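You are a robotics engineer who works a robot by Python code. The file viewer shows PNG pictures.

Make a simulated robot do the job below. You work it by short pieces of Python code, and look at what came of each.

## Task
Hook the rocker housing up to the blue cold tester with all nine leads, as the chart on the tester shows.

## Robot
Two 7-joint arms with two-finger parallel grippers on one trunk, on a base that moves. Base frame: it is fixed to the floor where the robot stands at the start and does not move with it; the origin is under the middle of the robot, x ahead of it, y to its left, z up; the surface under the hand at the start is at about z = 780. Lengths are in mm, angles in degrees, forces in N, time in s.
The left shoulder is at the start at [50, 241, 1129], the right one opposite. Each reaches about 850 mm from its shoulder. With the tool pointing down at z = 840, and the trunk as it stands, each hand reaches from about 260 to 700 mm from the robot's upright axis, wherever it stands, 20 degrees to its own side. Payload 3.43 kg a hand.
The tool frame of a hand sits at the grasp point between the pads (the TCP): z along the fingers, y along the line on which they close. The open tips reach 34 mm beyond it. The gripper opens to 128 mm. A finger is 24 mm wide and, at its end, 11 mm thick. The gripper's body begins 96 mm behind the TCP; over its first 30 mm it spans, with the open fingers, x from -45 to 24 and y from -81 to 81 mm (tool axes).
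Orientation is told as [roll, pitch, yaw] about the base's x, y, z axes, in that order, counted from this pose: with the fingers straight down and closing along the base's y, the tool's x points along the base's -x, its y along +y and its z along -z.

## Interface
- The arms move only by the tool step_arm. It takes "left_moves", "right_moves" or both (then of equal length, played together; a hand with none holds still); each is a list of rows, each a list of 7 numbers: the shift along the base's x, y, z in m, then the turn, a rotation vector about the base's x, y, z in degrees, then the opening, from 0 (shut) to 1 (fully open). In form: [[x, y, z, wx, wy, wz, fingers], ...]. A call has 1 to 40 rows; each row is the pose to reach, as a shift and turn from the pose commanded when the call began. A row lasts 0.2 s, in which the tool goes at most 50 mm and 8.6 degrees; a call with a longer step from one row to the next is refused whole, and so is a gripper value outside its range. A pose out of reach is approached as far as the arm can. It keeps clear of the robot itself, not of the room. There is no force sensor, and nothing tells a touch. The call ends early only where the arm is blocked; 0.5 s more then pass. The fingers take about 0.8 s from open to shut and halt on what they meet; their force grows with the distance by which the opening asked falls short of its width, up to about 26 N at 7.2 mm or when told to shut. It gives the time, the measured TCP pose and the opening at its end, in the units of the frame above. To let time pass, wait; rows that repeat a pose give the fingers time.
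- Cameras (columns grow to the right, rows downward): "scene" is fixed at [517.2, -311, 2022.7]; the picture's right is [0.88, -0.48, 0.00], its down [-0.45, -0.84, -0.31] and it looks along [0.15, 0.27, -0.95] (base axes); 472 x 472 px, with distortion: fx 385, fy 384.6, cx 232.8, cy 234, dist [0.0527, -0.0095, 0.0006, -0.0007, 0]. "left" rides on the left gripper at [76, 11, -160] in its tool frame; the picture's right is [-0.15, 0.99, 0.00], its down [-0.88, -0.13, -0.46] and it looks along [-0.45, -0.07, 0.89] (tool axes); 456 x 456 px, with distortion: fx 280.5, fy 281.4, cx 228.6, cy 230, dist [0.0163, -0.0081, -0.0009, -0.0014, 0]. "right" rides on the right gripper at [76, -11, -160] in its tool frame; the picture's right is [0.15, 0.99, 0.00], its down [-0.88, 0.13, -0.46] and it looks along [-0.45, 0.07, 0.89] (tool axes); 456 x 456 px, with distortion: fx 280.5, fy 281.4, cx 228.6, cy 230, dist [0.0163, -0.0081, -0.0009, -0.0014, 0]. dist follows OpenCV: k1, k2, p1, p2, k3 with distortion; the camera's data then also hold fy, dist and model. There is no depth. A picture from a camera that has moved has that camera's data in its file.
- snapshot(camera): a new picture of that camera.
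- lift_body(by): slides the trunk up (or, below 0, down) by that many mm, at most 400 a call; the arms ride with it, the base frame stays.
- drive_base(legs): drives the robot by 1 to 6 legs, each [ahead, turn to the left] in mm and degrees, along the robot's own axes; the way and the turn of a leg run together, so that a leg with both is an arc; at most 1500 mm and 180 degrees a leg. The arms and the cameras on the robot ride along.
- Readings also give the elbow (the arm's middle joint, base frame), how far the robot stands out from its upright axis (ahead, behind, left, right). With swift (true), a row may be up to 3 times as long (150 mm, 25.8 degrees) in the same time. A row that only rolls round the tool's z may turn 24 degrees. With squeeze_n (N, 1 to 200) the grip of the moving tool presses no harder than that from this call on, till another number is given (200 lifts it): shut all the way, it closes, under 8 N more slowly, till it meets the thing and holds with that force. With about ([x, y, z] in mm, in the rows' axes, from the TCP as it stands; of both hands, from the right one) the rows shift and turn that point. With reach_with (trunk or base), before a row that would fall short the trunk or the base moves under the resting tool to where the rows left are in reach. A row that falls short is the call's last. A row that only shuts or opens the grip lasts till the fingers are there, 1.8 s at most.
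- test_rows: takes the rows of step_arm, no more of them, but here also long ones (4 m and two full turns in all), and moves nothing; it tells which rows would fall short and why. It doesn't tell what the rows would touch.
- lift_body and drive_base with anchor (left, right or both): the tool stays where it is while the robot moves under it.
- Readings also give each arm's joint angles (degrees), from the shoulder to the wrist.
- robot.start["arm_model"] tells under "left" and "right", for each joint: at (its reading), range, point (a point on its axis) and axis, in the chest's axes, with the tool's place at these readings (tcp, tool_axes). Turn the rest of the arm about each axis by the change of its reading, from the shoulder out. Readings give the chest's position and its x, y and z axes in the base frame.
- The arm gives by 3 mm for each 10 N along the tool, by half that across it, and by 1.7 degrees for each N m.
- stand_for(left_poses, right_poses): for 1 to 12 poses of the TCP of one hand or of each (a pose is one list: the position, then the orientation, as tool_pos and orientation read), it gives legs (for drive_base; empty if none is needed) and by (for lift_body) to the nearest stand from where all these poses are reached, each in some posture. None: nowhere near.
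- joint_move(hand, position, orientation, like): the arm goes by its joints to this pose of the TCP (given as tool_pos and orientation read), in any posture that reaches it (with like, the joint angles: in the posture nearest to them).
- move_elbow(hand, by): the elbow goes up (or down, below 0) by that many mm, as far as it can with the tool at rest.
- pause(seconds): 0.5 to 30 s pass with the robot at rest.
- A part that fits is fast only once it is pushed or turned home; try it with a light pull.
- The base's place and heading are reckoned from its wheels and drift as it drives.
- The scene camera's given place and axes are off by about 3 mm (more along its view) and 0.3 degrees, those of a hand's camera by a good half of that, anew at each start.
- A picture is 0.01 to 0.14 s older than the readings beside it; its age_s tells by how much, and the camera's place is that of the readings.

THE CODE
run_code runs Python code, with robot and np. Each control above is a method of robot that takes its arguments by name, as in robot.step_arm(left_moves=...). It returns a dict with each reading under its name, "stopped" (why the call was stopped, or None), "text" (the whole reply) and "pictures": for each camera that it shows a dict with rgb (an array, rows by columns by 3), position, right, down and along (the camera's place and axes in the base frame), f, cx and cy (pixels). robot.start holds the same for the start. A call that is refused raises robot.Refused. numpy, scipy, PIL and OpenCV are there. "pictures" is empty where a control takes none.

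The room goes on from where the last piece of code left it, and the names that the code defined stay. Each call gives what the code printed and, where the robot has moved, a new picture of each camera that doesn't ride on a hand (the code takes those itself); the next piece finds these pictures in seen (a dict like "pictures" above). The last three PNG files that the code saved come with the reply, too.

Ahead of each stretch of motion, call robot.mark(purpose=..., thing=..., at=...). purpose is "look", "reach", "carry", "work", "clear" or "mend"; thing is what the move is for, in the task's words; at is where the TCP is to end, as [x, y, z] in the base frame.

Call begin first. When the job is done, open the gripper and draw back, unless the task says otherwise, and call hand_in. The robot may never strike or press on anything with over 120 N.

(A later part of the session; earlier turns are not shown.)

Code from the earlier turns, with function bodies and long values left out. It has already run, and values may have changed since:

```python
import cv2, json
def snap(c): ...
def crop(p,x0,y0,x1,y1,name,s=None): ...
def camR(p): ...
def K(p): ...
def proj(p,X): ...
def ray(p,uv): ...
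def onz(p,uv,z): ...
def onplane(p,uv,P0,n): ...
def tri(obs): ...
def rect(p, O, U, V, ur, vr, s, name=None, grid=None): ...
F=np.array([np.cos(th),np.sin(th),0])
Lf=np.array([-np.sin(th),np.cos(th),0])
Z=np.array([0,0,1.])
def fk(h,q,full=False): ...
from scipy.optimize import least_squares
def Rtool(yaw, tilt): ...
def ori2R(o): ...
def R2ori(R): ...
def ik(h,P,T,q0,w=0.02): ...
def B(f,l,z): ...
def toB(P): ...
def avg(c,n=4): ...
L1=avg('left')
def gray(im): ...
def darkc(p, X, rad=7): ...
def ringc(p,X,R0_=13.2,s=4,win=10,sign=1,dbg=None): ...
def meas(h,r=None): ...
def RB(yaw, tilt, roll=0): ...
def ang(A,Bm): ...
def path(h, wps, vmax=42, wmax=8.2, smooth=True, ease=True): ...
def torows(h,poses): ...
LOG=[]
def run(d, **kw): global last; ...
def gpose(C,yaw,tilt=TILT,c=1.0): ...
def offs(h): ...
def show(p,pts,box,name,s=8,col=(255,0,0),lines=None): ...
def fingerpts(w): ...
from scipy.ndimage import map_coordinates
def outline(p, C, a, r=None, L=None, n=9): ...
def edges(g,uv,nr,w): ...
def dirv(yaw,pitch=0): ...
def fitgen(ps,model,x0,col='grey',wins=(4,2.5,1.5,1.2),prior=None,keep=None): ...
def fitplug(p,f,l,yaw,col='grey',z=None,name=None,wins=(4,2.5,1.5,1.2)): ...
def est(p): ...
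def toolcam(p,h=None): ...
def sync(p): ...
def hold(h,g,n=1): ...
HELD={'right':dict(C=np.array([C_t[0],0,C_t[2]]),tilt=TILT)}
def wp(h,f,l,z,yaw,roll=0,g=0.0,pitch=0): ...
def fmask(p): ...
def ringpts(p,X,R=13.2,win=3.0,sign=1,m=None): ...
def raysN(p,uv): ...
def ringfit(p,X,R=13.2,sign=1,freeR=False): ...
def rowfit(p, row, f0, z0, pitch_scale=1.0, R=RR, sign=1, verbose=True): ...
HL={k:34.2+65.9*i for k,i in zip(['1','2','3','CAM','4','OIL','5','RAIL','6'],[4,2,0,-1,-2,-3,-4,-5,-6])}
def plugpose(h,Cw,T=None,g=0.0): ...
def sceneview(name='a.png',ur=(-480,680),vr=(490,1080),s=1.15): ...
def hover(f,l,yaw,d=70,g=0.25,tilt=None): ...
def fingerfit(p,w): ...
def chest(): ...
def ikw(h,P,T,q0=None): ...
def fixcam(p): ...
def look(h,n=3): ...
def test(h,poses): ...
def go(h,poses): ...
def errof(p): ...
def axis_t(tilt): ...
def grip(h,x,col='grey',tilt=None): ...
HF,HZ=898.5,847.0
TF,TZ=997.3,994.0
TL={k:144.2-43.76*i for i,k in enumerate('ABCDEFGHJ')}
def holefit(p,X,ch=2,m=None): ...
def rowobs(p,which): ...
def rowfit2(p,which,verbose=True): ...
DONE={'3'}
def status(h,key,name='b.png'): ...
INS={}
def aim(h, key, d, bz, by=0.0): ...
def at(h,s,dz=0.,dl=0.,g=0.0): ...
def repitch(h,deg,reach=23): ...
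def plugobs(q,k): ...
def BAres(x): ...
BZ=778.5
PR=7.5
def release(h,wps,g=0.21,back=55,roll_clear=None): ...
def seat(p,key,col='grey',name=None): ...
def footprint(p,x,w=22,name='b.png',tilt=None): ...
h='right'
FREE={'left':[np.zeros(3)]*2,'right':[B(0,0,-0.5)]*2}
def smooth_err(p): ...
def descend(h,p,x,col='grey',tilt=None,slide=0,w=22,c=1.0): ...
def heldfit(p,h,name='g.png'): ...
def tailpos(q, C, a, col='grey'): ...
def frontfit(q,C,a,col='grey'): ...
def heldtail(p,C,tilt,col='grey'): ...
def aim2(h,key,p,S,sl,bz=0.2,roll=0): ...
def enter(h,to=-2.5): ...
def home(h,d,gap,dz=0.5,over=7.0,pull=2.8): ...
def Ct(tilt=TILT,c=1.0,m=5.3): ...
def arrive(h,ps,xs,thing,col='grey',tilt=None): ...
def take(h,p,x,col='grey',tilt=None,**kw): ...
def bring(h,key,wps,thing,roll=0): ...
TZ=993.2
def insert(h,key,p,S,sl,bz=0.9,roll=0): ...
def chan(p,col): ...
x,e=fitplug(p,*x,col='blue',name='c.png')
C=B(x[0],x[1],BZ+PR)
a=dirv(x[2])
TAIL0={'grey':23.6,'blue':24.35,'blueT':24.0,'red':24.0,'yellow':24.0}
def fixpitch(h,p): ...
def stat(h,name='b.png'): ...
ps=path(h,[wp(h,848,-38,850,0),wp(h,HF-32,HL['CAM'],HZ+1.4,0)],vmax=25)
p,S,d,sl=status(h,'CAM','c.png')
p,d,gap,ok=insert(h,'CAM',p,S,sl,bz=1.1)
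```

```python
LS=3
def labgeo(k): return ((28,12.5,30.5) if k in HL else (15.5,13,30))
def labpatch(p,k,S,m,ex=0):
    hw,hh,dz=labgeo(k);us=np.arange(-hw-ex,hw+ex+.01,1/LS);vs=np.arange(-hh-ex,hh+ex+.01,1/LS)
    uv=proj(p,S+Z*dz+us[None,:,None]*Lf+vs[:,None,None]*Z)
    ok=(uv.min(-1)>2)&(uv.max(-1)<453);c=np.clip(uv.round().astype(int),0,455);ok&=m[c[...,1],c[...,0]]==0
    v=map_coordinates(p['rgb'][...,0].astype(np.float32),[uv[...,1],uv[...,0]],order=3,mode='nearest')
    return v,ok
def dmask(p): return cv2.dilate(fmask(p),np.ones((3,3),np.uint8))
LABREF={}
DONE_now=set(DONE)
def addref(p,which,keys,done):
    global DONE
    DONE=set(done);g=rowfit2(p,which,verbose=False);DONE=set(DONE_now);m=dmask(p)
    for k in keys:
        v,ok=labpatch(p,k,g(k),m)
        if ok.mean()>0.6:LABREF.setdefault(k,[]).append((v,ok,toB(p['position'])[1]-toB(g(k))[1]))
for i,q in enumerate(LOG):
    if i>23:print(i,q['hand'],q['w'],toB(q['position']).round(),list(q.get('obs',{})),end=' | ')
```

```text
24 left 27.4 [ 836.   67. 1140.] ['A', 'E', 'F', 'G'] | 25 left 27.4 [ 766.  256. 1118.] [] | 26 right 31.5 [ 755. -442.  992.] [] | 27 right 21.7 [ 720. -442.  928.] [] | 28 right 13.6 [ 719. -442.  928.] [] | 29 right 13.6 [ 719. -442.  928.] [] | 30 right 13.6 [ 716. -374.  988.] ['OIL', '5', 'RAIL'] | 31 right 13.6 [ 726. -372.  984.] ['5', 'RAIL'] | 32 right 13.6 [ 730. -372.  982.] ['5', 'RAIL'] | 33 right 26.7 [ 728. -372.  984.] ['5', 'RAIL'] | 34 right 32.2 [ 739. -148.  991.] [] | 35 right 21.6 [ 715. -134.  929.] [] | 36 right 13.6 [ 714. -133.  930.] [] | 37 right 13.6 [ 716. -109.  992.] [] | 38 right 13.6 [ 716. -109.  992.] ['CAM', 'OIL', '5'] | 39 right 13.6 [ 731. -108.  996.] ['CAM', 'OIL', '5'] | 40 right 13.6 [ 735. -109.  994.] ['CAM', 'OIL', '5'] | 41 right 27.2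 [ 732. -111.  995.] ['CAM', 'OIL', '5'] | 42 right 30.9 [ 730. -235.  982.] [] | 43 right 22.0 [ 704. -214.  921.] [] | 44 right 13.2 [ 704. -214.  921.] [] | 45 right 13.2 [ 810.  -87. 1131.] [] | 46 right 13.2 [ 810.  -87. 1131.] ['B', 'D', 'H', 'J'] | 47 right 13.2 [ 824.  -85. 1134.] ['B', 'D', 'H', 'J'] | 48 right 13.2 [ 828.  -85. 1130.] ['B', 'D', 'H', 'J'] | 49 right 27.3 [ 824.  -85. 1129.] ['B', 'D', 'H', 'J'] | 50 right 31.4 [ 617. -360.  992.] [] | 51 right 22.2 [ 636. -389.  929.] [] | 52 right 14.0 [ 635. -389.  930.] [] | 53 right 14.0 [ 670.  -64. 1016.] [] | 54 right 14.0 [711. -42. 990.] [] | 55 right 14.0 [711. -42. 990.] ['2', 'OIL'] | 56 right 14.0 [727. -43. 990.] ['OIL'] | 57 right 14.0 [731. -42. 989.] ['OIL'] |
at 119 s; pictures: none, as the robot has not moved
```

```python
addref(LOG[3],'H',['2','CAM','4','OIL'],[]);addref(LOG[4],'H',['2','CAM','4'],[]);addref(LOG[30],'H',['5','RAIL'],['3']);addref(LOG[32],'H',['RAIL'],['3','6'])
addref(LOG[38],'H',['3','5','OIL'],['3','6']);addref(L1,'H',['1','3'],[]);addref(LOG[16],'H',['1'],['3'])
addref(LOG[17],'T',list('ABEFG'),[]);addref(LOG[46],'T',list('BCDGHJ'),['C'])
print({k:[round(float(o.mean()),2) for v,o,_ in r_] for k,r_ in LABREF.items()})
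def labfit(p,k,S,m):
    if k not in LABREF:return None
    ex=6;v,ok=labpatch(p,k,S,m,ex);n=ex*LS
    if ok[n:-n,n:-n].mean()<0.5:return None
    dl=toB(p['position'])[1]-toB(S)[1]
    ref,rok,_=min(LABREF[k],key=lambda r_:abs(r_[2]-dl)+300*(1-r_[1].mean()))
    v=cv2.GaussianBlur(v,(0,0),1.5);ref=cv2.GaussianBlur(ref,(0,0),1.5)
    H_,W_=ref.shape
    def sc(i,j):
        mm=rok&ok[i:i+H_,j:j+W_]
        if mm.mean()<0.4:return -1
        a=v[i:i+H_,j:j+W_][mm];b=ref[mm];a=a-a.mean();b=b-b.mean();return float(a@b/np.sqrt((a@a)*(b@b)+1e-6))
    best=max(((sc(i,j),i,j) for i in range(1,2*n,3) for j in range(1,2*n,3)))
    for it in range(2):
        best=max(((sc(i,j),i,j) for i in range(max(1,best[1]-2),min(2*n,best[1]+3)) for j in range(max(1,best[2]-2),min(2*n,best[2]+3))))
    c,i,j=best
    if c<0.9:return None
    pb_=lambda a,b:0.5*(a-b)/(a-2*c+b)
    di=pb_(sc(i-1,j),sc(i+1,j));dj=pb_(sc(i,j-1),sc(i,j+1))
    if abs(di)>1 or abs(dj)>1:return None
    return proj(p,S+Z*(labgeo(k)[2]+(i+di-n)/LS)+Lf*(j+dj-n)/LS)
def rowfit2(p,which,verbose=True,uselab=True,usering=True):
    row,f0,z0=(HL,HF+0.7,HZ) if which=='H' else (TL,TF+1.0,TZ)
    obs=rowobs(p,which) if usering else {};lc=toB(p['position'])[1]
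    items=[(k,0,uv,0.12*48/n) for k,(uv,n) in obs.items()]
    if uselab:
        m=dmask(p)
        for k,l in row.items():
            uv=labfit(p,k,B(f0,l,z0),m)
            if uv is not None:items.append((k,labgeo(k)[2],uv,0.2))
    def X(x,k,dz=0):
        l=row[k];return B(f0+x[0]+np.radians(x[3])*(l-lc),l+x[1],z0+x[2]+dz+np.radians(x[4])*(l-lc))
    def f(x):
        o=[(proj(p,X(x,k,dz))-uv)/sg for k,dz,uv,sg in items]
        return np.r_[np.concatenate(o) if o else [],x[0]/1.3,x[1]/1.3,x[2]/0.6,x[3]/0.15,x[4]/0.15]
    s=least_squares(f,np.zeros(5),loss='soft_l1',f_scale=2)
    if verbose:print('rowfit',s.x,[(k+('L' if dz else ''),round(float(np.linalg.norm(proj(p,X(s.x,k,dz))-uv)),2)) for k,dz,uv,sg in items])
    return lambda k:X(s.x,k)
for i,wh,k in ((39,'H','4'),(41,'H','4'),(55,'H','CAM'),(56,'H','CAM'),(57,'H','CAM'),(49,'T','F'),(22,'T','C')):
    DONE=set(DONE_now)-({'CAM'} if i<50 else set())-({'F'} if i<45 else set())
    a=rowfit2(LOG[i],wh,False,uselab=False)(k);b=rowfit2(LOG[i],wh,True,usering=False)(k);print(i,toB(a),toB(b))
DONE=set(DONE_now)
p,d,gap=stat(h)
```

```text
{'2': [0.88, 1.0], '4': [1.0, 0.97], 'OIL': [0.69], '5': [1.0, 0.96], '3': [1.0, 1.0], '1': [1.0], 'A': [1.0], 'E': [0.76], 'F': [1.0], 'G': [0.88], 'B': [0.95], 'C': [1.0], 'D': [0.76], 'H': [1.0], 'J': [1.0]}
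rowfit [-0.86  0.84 -0.6  -0.02 -0.01] [('3L', 0.03), ('5L', 0.02)]
39 [898.32 -96.72 846.49] [898.34 -96.76 846.4 ]
rowfit [-0.21 -0.86  0.24  0.06 -0.08] [('3L', 0.06), ('4L', 0.12), ('5L', 0.06)]
41 [899.03 -98.64 847.19] [899.01 -98.46 847.22]
rowfit [ 0.16  1.06 -0.09  0.    0.02] [('4L', 0.02), ('OILL', 0.02)]
55 [899.46 -30.7  846.97] [899.36 -30.64 846.91]
rowfit [-0.65  0.17 -0.63  0.    0.07] [('4L', 0.04), ('OILL', 0.05)]
56 [898.26 -31.27 846.69] [898.55 -31.53 846.38]
rowfit [ 0.54  1.5   0.39  0.01 -0.04] [('4L', 0.07), ('OILL', 0.04)]
57 [900.19 -30.57 847.05] [899.74 -30.2  847.39]
rowfit [ 0.1  -0.2   0.07 -0.02  0.01] [('BL', 0.02), ('CL', 0.03), ('DL', 0.06), ('FL', 0.06), ('HL', 0.05), ('JL', 0.03)]
49 [998.41 -74.84 993.21] [998.4  -74.8  993.27]
rowfit [ 1.12  0.45 -0.48 -0.05  0.01] [('AL', 0.03), ('EL', 0.03), ('FL', 0.05)]
22 [999.45  57.16 992.75] [999.43  57.13 992.72]
rowfit [ 0.56  1.48  0.38  0.01 -0.05] [('OIL', 0.02), ('4L', 0.08), ('OILL', 0.04)]
socket [899.76 -30.22 847.37] FACE-socket [-0.6  -0.34  0.93] slip [-0.11  0.62] err [0.35 0.97 0.1 ] [-0.03  0.37  0.1 ]
   gap by picture -0.05 pitch change 0.0
at 119 s; pictures: b.png
```

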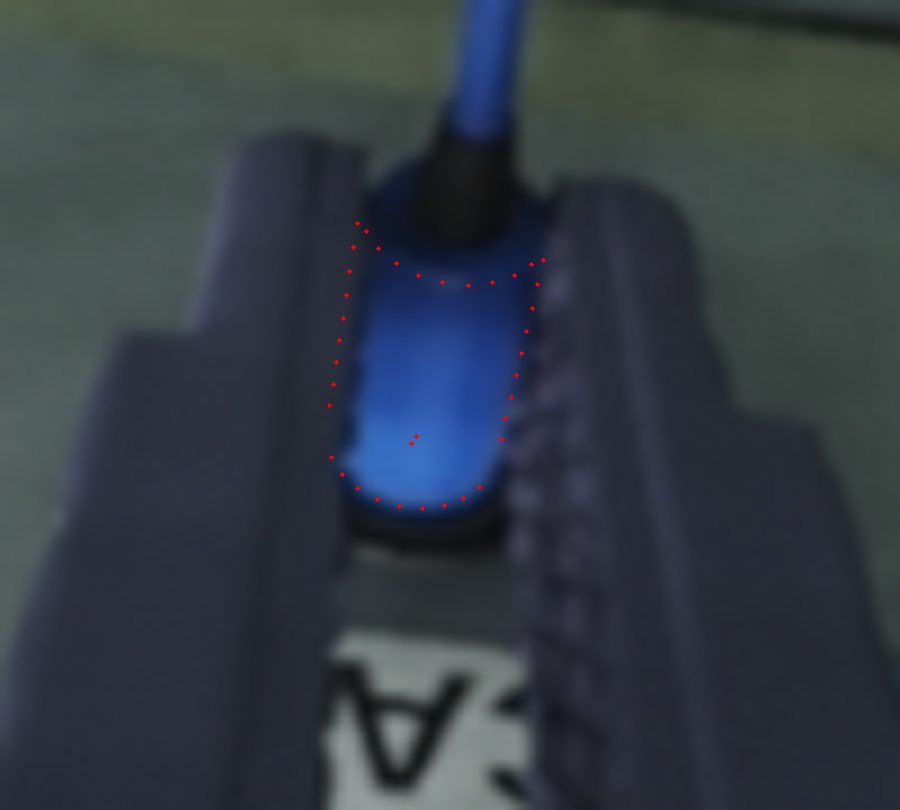

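```python
Sq=sceneview(None)
xs,e=fitplug(Sq,671,-585,-99,col='yellow',wins=(1.5,1,1));print(xs,e)
hv=hover(*xs)
ps=release(h,[(B(760,-220,970),RB(-35,25),0.22),hv])
p,x=arrive(h,ps,xs,'yellow lead',col='yellow')
C=B(x[0],x[1],BZ+PR);a=dirv(x[2]);print('tail',tailpos(p,C+a*frontfit(p,C,a,'yellow'),a,'yellow'))
```

```text
[ 673.05 -587.9   -97.03] 0.20360179226744343
right t 120.1 B [865.73 -31.1  879.5 ] err [-1.09  0.48  1.39] [-0.12  0.28 -0.04] w 26.7 q [  94.   12. -101.   82.   70.  -72.   75.] chest 1122.0
seat CAM (array([0.3 , 0.46]), 0.05) err [-0.99 -0.65  1.35]
right t 124.0 B [ 677.92 -541.03  880.6 ] err [-0.78  1.08  1.77] [0.21 0.27 0.11] w 36.9 q [ 102.   78. -108.  104.   70.  -97.  122.] chest 1120.6
plug [ 671.06 -588.4   -97.96] 0.35 err [-1.27  0.83  1.85]
tail 24.0000000000001
at 124 s; pictures: scene, a.png, b.png, c.png
```

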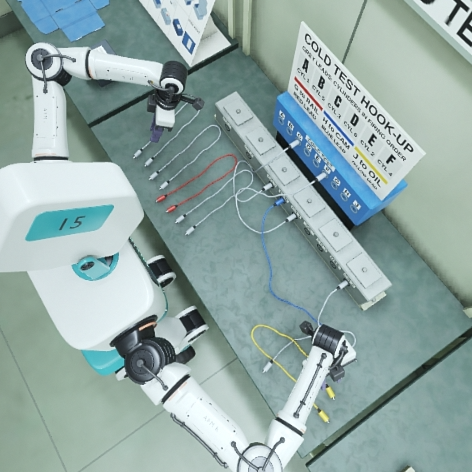

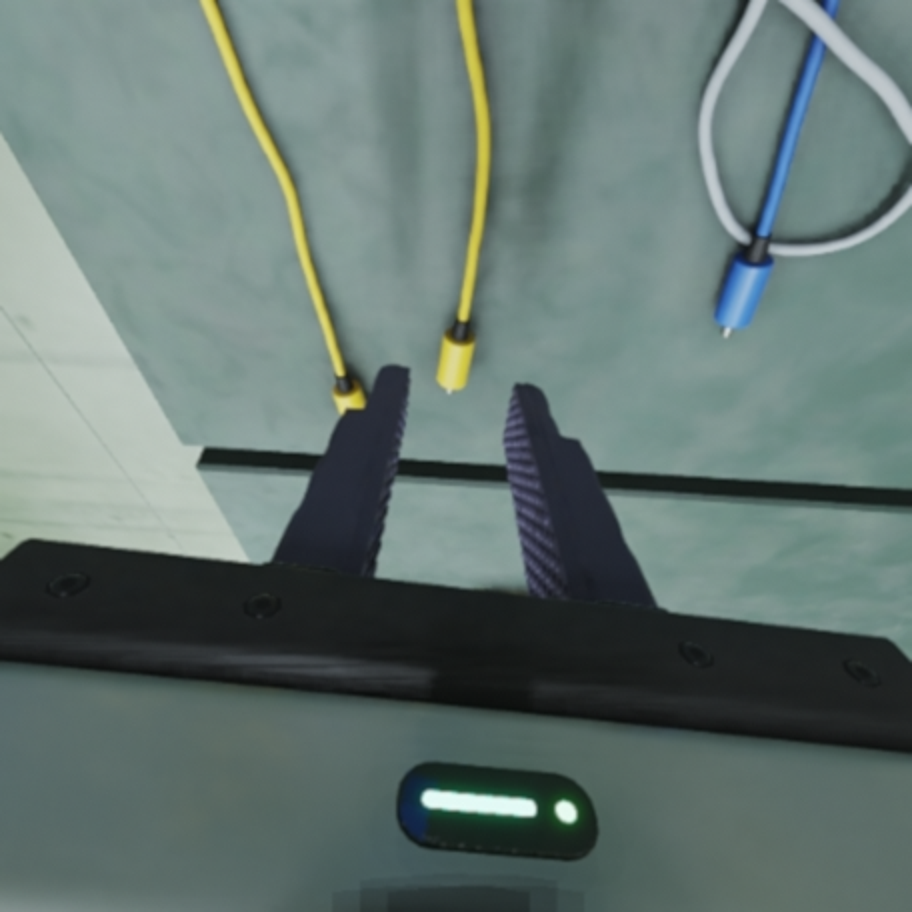

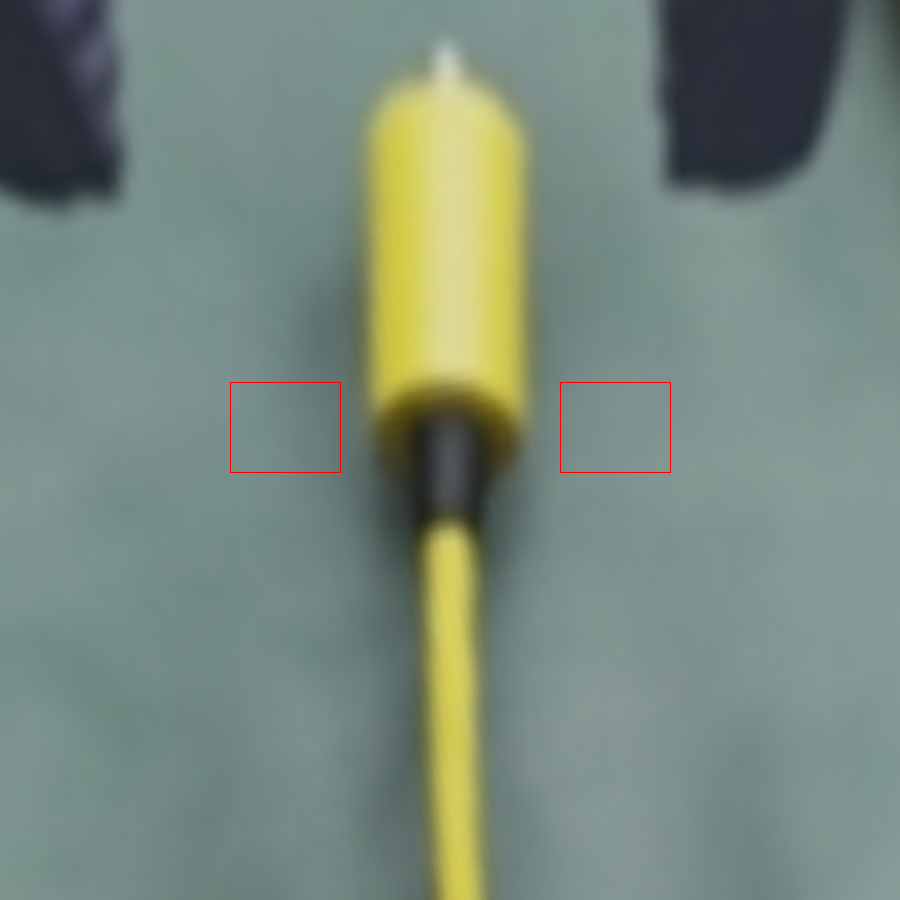

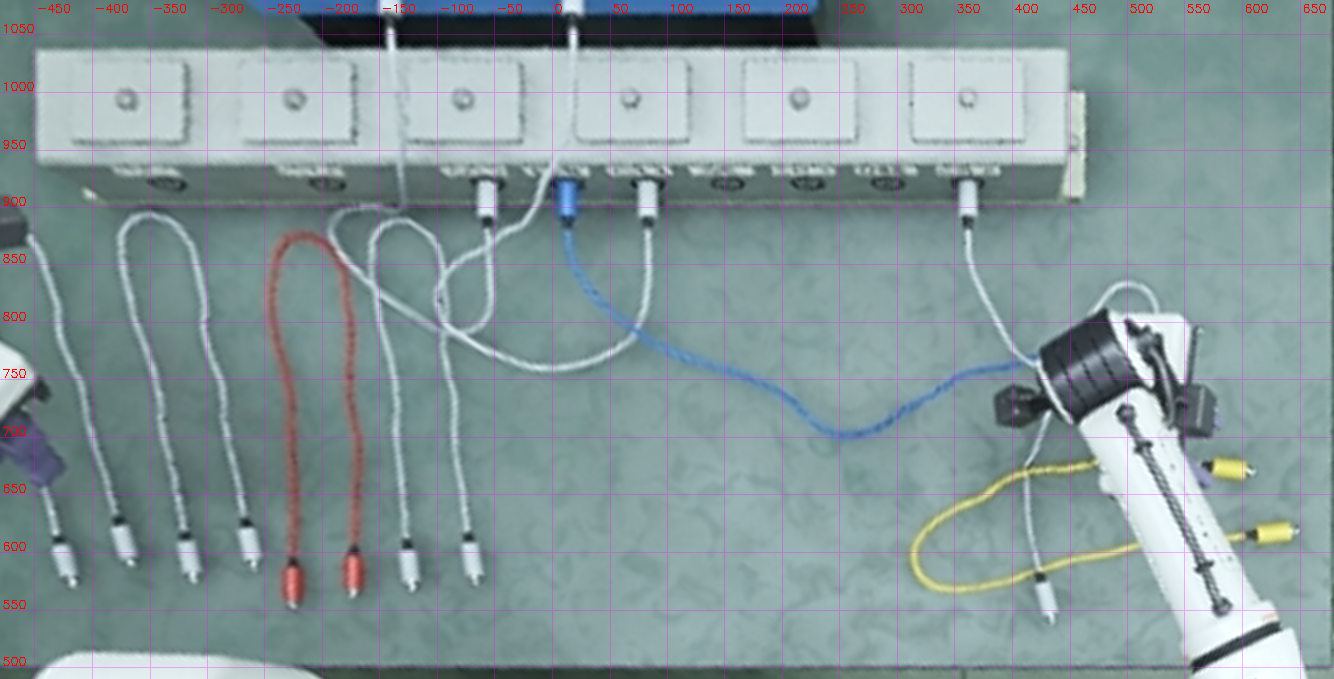

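```python
def smooth_err(p):
    h=p['hand'];e=0.5*(errof(p)+p['meas'][0]-p['cmd'][0])
    if not p.get('cnt'):FREE[h].append(e);p['cnt']=1
    m=np.mean(FREE[h][-14:],0);es=m+0.65*(e-m);return es,0.3*m+0.7*es
x2=take(h,p,x,col='yellow')
p,S,d,sl=bring(h,'OIL',[wp(h,672,-578,835,-95),wp(h,710,-400,920,-55),wp(h,770,-210,900,-10)],'yellow lead to OIL')
```

```text
right t 125.1 B [ 672.83 -570.99  816.4 ] err [-1.77  1.24  1.8 ] [0.22 0.35 0.28] w 21.7 q [  94.   79. -112.   99.   66.  -85.  122.] chest 1124.4
plug [ 671.52 -587.82  -97.71] 0.23 in tool [-2.57  0.85 34.26] want [-2.58  0.   33.62] corner over bench 1.61
right t 125.9 B [ 673.63 -571.07  815.6 ] err [-0.97  1.17  1.  ] [ 0.21  0.26 -0.08] w 13.4 q [  94.   78. -112.   99.   66.  -85.  122.] chest 1124.4
held {'C': array([-3.27,  0.  , 34.59]), 'tilt': 24.87720232561244, 'col': 'yellow', 'dy': np.float64(0.5746263008563)} before [-2.58  0.84 34.27] fit [0.76 0.57] 0.15
held [-3.39  0.   34.47] tilt 25.52 tail 23.95 nose margin 6.43
right t 129.7 B [ 848.29 -164.96  876.8 ] err [-0.3  -1.46 -1.04] [-0.04  0.42 -0.  ] w 13.4 q [  95.   36. -103.  100.   68.  -69.   70.] chest 1127.9
held [-3.28  0.   34.36] tilt 25.74 tail 24.0 nose margin 6.3
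rowfit [0.35 1.13 0.86 0.08 0.01] [('5', 0.02), ('RAIL', 0.05), ('5L', 0.17)]
socket [ 899.57 -162.37  847.86] FACE-socket [-20.45  -1.26   0.55] slip [-0.01  0.63] err [-1.09 -0.15  0.37] [ 0.08  0.28 -0.06]
at 130 s; pictures: scene, c.png, a.png, b.png
```

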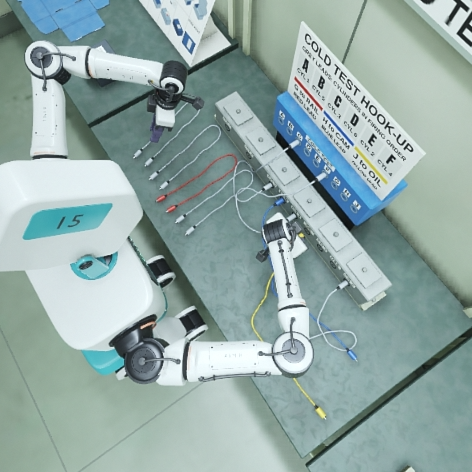

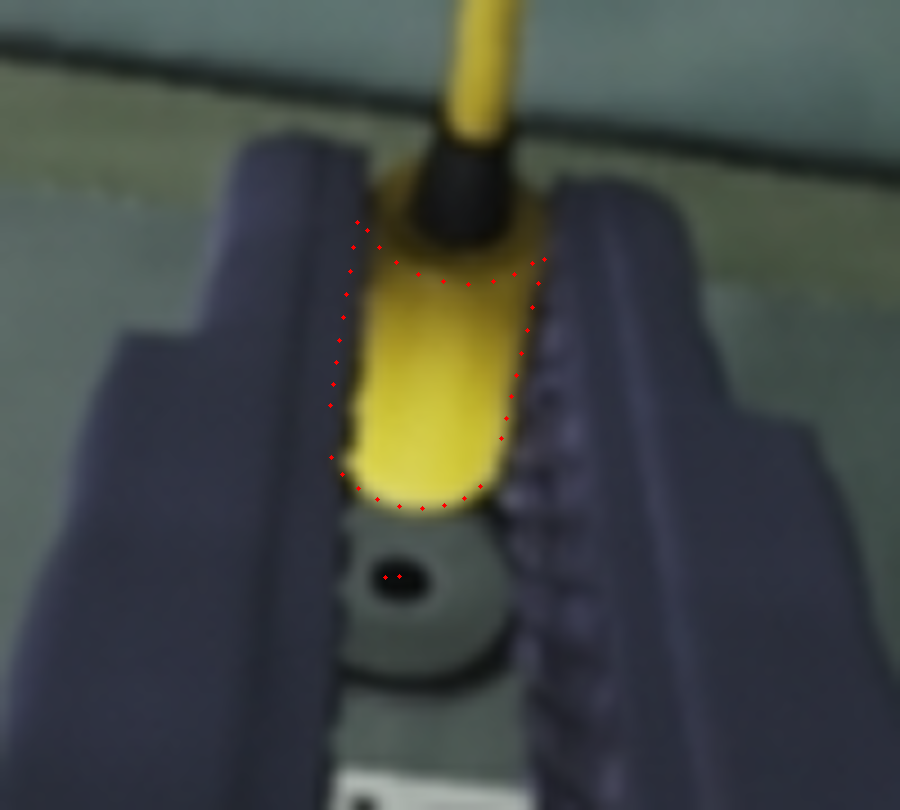

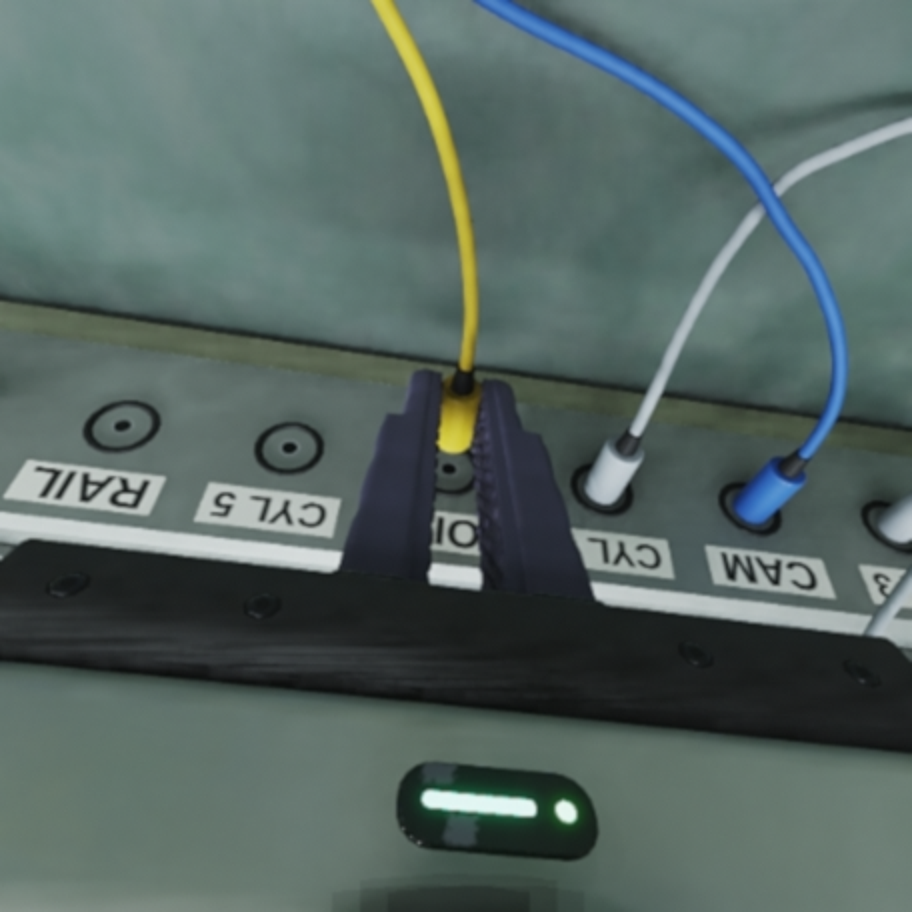

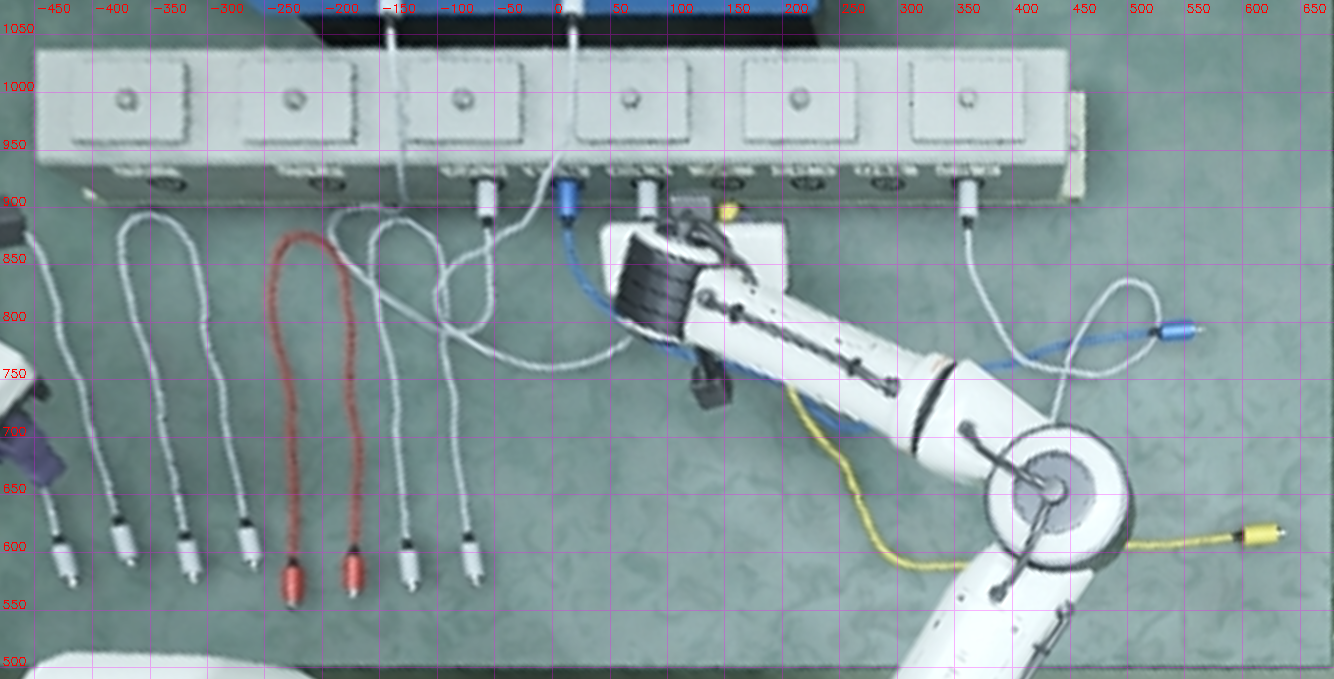

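```python
DONE_now=set(DONE);addref(p,'H',['RAIL','CAM'],DONE)
def home(h,d,gap,dz=0.5,over=7.0,pull=3.2):
    s0=float(d@F-gap)-0.3
    ss=[s0+2,s0+5,s0+over,s0+over]
    run({h:[at(h,s,dz) for s in ss]+[at(h,s0+1.5,dz),at(h,s0-pull,dz)]})
    return stat(h)
p,d,gap,ok=insert(h,'OIL',p,S,sl,bz=0.8)
```

```text
aim d [-20.45  -0.63   0.22]
right t 130.9 B [ 862.44 -162.86  878.  ] err [-3.98  0.01 -0.3 ] [-0.44  0.8  -0.07] w 13.4 q [  95.   34. -103.   95.   70.  -69.   67.] chest 1127.9
rowfit [-0.46 -1.11 -0.55  0.05 -0.16] [('5', 0.03), ('RAIL', 0.09), ('CAML', 0.11), ('5L', 0.18), ('RAILL', 0.11)]
socket [ 898.75 -164.61  846.42] FACE-socket [-6.55 -0.25  1.49] slip [0.08 0.64] err [-5.63 -1.67 -0.37] [-0.56  0.85 -0.12]
   gap by picture -5.18 pitch change 0.21
right t 132.4 B [ 868.16 -162.99  877.1 ] err [ 4.09 -0.12 -1.56] [-0.44 -0.1  -0.22] w 13.4 q [  94.   34. -102.   95.   68.  -69.   68.] chest 1128.2
rowfit [-0.19 -0.68  0.73  0.06  0.  ] [('5', 0.07), ('RAIL', 0.07), ('CAML', 0.05), ('5L', 0.14), ('RAILL', 0.06)]
socket [ 899.02 -164.18  847.73] FACE-socket [-1.05 -0.26  1.69] slip [-0.13  0.58] err [ 2.   -1.35  0.26] [-0.32 -0.08 -0.1 ]
   gap by picture 0.32 pitch change -0.57
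at 132 s; pictures: scene, b.png
```

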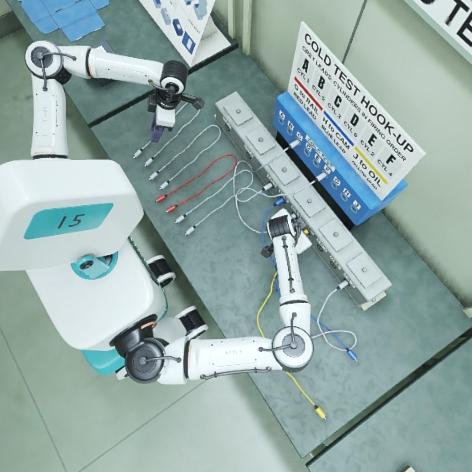

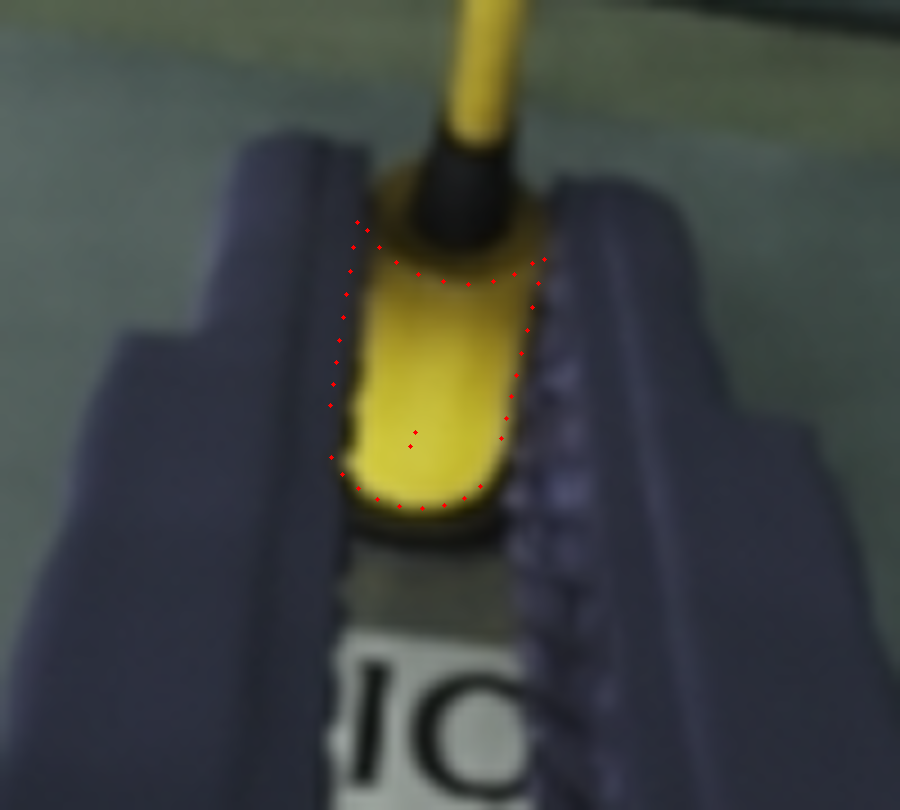

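```python
Sq=sceneview(None)
xs,e=fitplug(Sq,594,68,189.5,wins=(1.5,1,1));print(xs,e)
hv=hover(*xs)
ps=release(h,[(B(740,-110,965),RB(60,23),0.22),(B(660,0,930),RB(140,23),0.22),hv])
p,x=arrive(h,ps,xs,'grey lead for CYL 5')
```

```text
[593.37  70.24 188.29] 0.2335441606297051
right t 133.1 B [ 863.51 -163.26  879.  ] err [-0.55 -0.39  0.34] [-0.12  0.33 -0.14] w 27.4 q [  94.   34. -102.   96.   69.  -69.   68.] chest 1127.5
seat OIL (array([0.94, 0.04]), 0.09) err [ 0.31 -0.96  0.03]
right t 138.7 B [638.65  77.04 878.2 ] err [-0.37  0.15 -0.63] [ 0.27 -0.35  0.13] w 31.3 q [  87.   -8.  -92.   67.  110.  -97. -113.] chest 1126.0
plug [591.62  69.57 189.62] 0.26 err [-0.96  0.9   1.28]
at 139 s; pictures: scene, a.png, b.png, c.png
```

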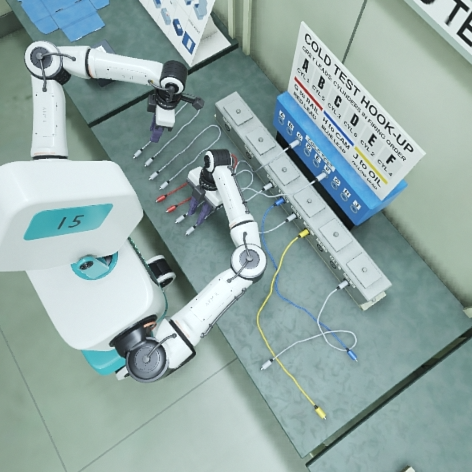

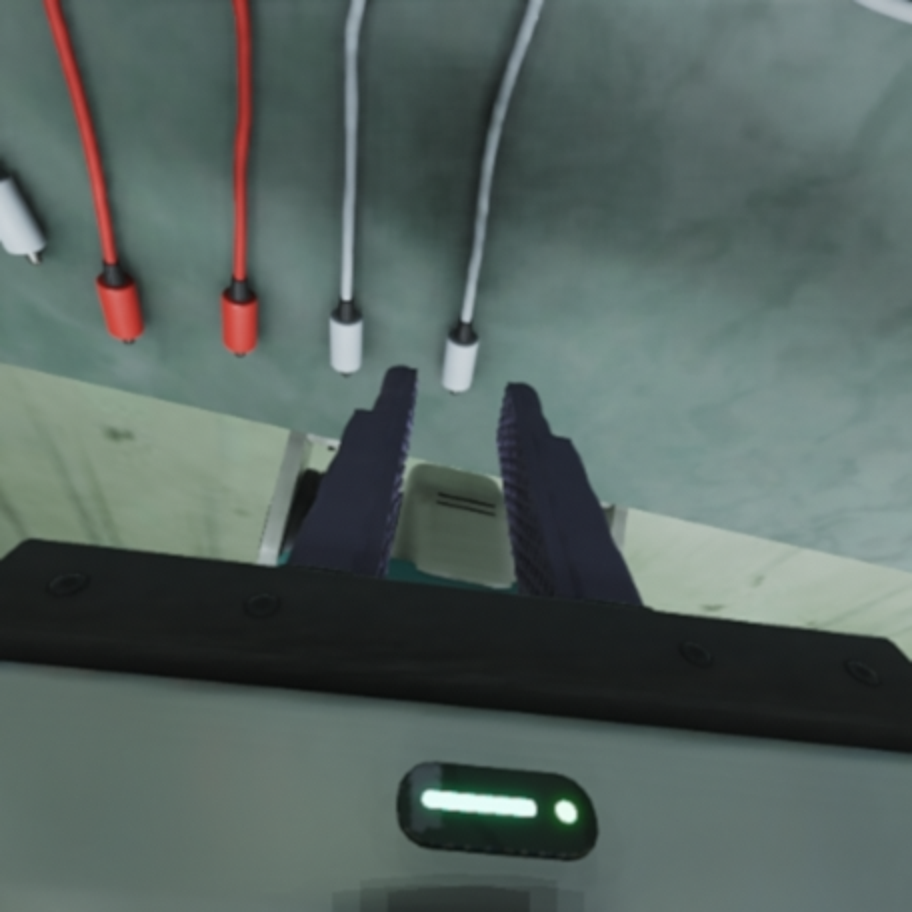

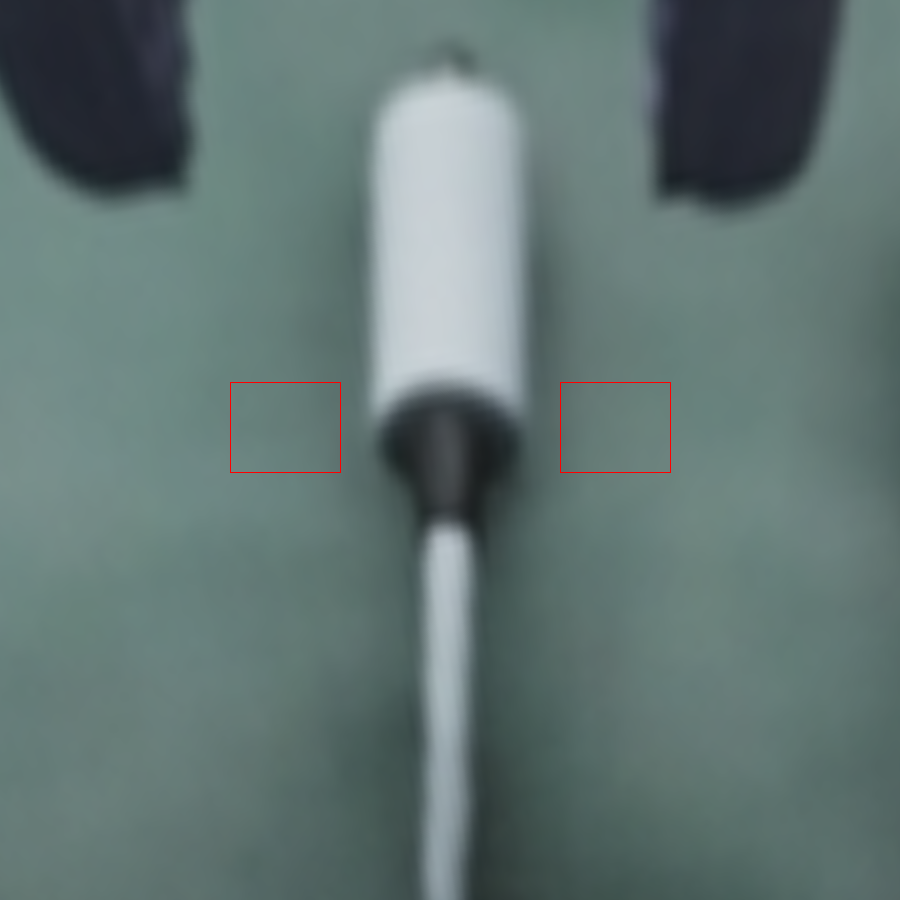

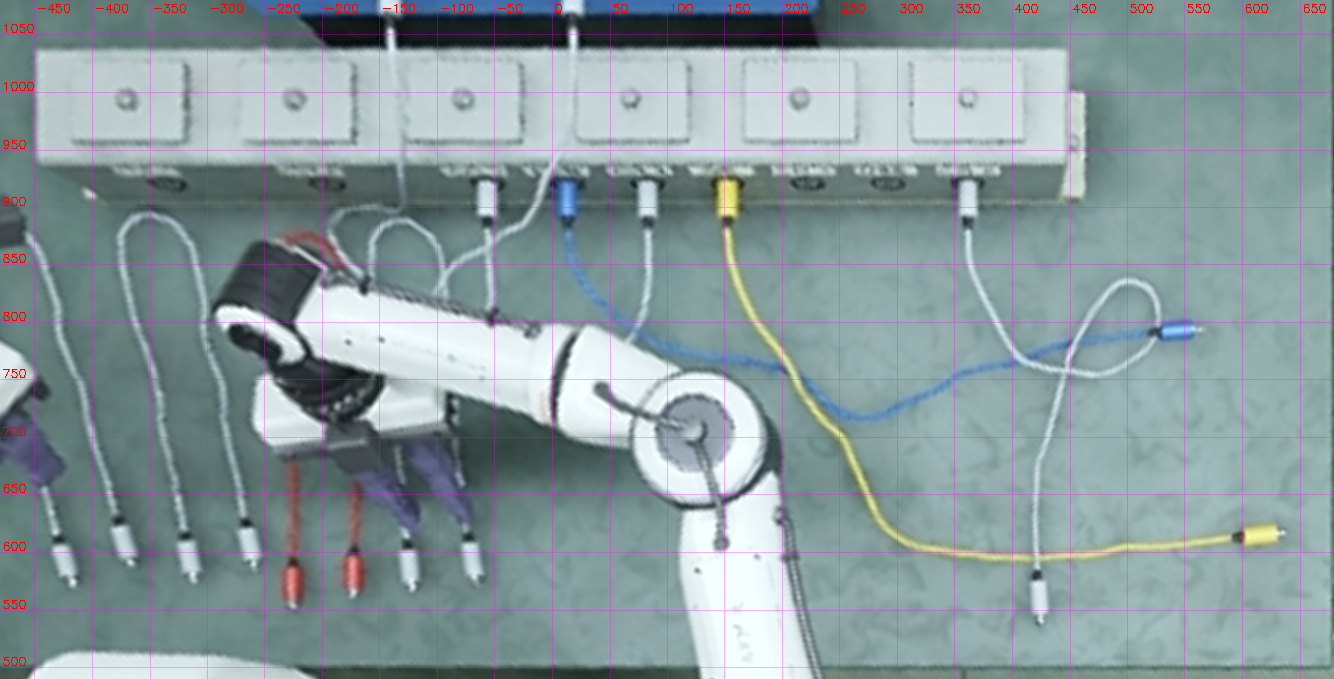

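```python
x2=take(h,p,x)
p,S,d,sl=bring(h,'5',[wp(h,592,58,830,185),wp(h,585,-120,860,135),wp(h,610,-310,880,75),wp(h,760,-250,890,15)],'grey lead to CYL 5')
```

```text
right t 139.9 B [609.45  73.02 815.7 ] err [-0.37  1.45  0.53] [ 0.25 -0.24  0.11] w 22.6 q [  80.   -6.  -96.   73.  106.  -91. -111.] chest 1129.4
plug [593.02  69.22 189.5 ] 0.21 in tool [-2.45  0.72 33.93] want [-2.58  0.   33.62] corner over bench 1.4
right t 141.1 B [609.24  72.94 815.7 ] err [-0.58  1.37  0.53] [ 0.02 -0.41  0.14] w 12.8 q [  80.   -6.  -96.   73.  105.  -91. -111.] chest 1129.3
held {'C': array([-2.8 ,  0.  , 34.09]), 'tilt': 24.589502157577755, 'col': 'grey', 'dy': np.float64(0.522830563131357)} before [-2.45  0.72 33.93] fit [0.39 0.52] 0.13
held [-2.84  0.   34.13] tilt 24.52 tail 23.65 nose margin 5.72
right t 146.8 B [ 848.41 -230.75  877.7 ] err [-1.34 -1.35 -0.37] [-0.1   0.11  0.26] w 12.8 q [ 86.  46. -91. 101.  66. -73.  58.] chest 1126.4
held [-2.91  0.   34.2 ] tilt 24.37 tail 23.6 nose margin 5.8
rowfit [ 0.38 -0.71  0.25 -0.   -0.02] [('RAIL', 0.14), ('4L', 0.0), ('RAILL', 0.25)]
socket [ 899.58 -230.11  847.24] FACE-socket [-19.13  -0.91   1.22] slip [-0.07  0.56] err [ 0.02 -1.52  0.43] [-0.34  0.27  0.13]
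at 147 s; pictures: scene, c.png, a.png, b.png
```

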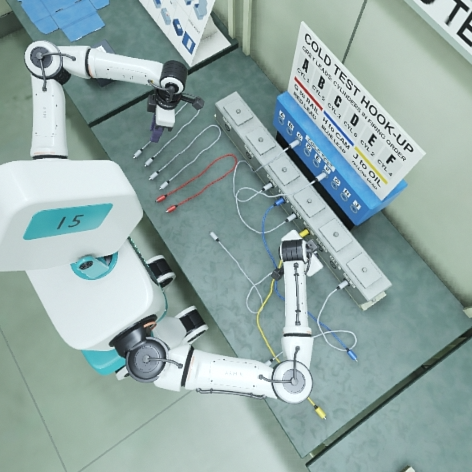

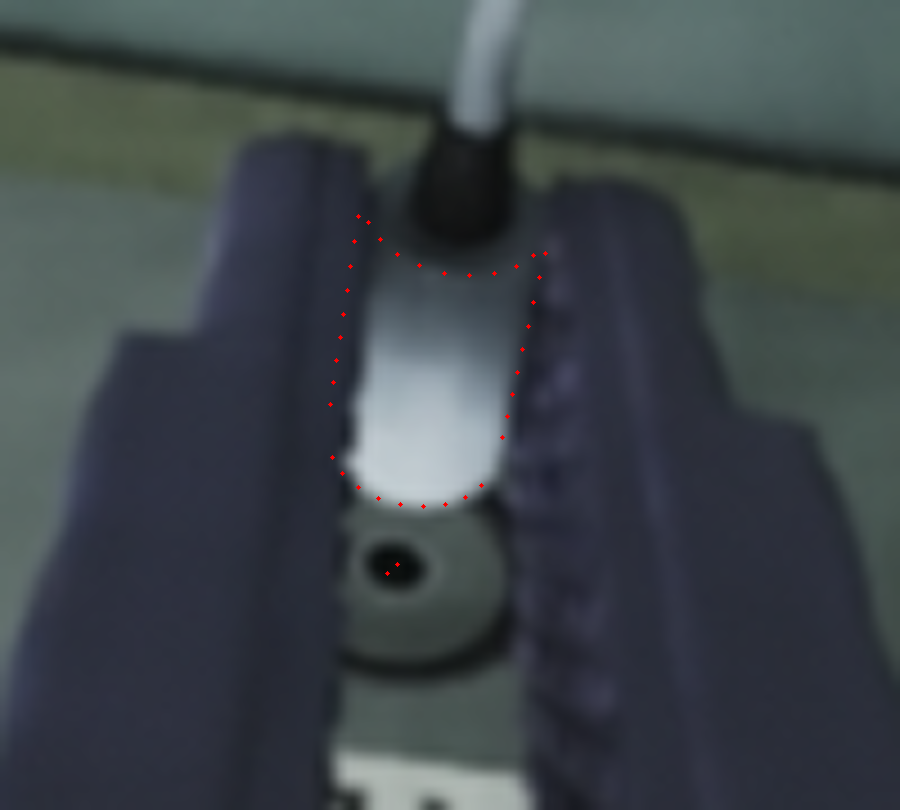

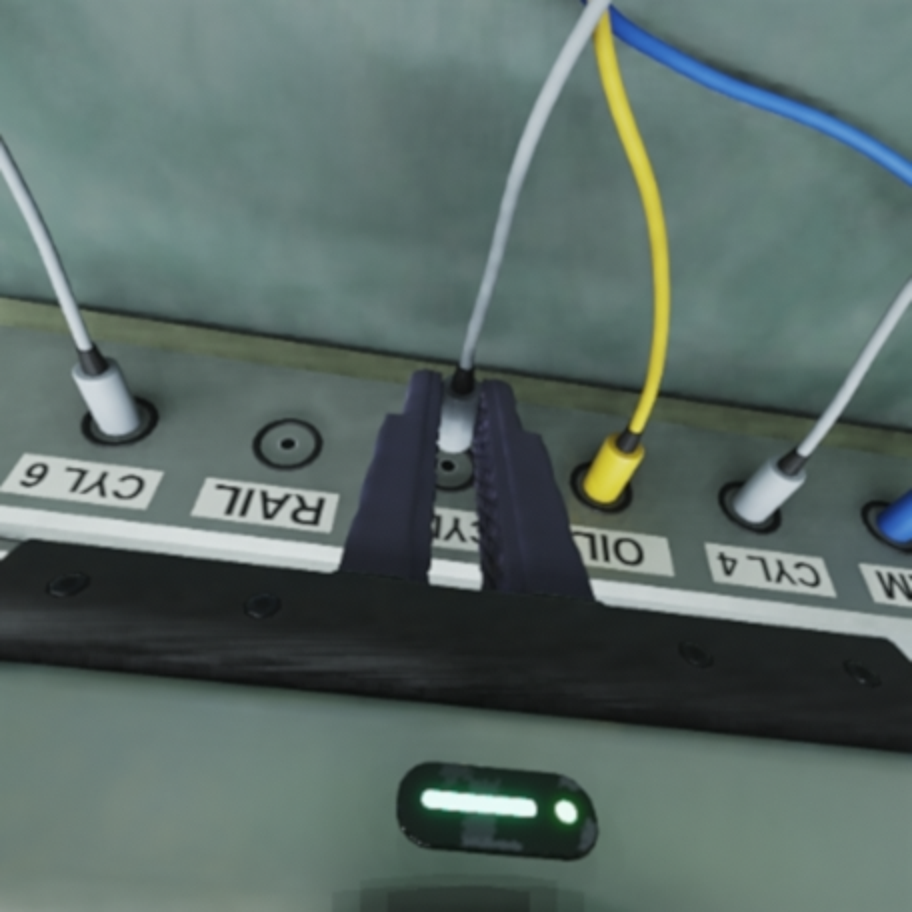

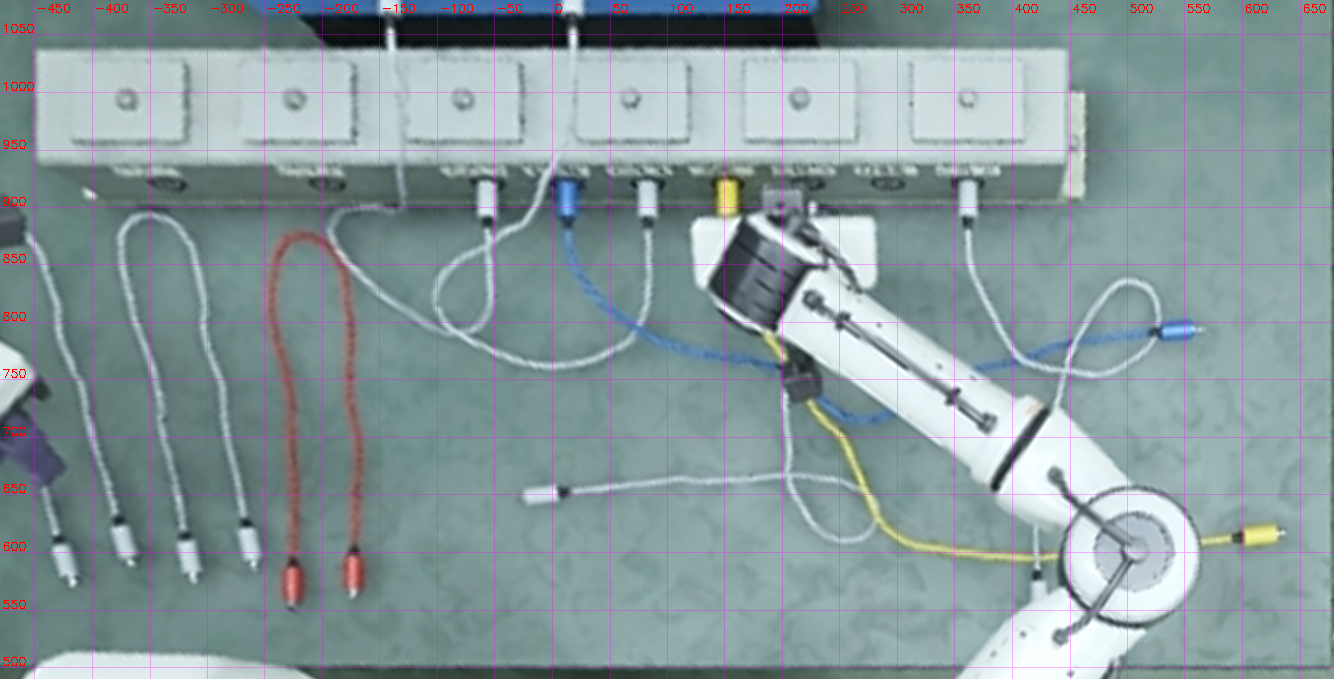

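```python
DONE_now=set(DONE);addref(p,'H',['6'],DONE)
p,d,gap,ok=insert(h,'5',p,S,sl,bz=1.1)
```

```text
aim d [-19.14  -0.35   0.89]
right t 148.6 B [ 862.39 -229.44  878.2 ] err [-4.07 -0.39 -0.16] [-0.42  0.54  0.14] w 12.8 q [ 86.  44. -91.  96.  67. -73.  56.] chest 1127.4
rowfit [0.73 0.33 0.14 0.04 0.09] [('RAIL', 0.07), ('4L', 0.02), ('RAILL', 0.17), ('6L', 0.05)]
socket [ 899.94 -229.07  847.16] FACE-socket [-6.29 -0.49  1.2 ] slip [0.04 0.56] err [-3.23 -0.35  0.3 ] [-0.34  0.62  0.  ]
   gap by picture -5.33 pitch change 0.14
right t 150.2 B [ 866.97 -228.86  877.7 ] err [ 2.46  0.19 -0.43] [-0.23 -0.45 -0.02] w 12.8 q [ 86.  44. -90.  96.  66. -73.  56.] chest 1128.4
rowfit [-0.9   0.76  0.33  0.05  0.11] [('RAIL', 0.05), ('4L', 0.05), ('RAILL', 0.13), ('6L', 0.02)]
socket [ 898.3  -228.64  847.35] FACE-socket [-0.8  -0.39  0.89] slip [-0.    0.58] err [ 2.11  0.22 -0.08] [-0.23 -0.27 -0.11]
   gap by picture -0.22 pitch change 0.86
at 150 s; pictures: scene, b.png
```

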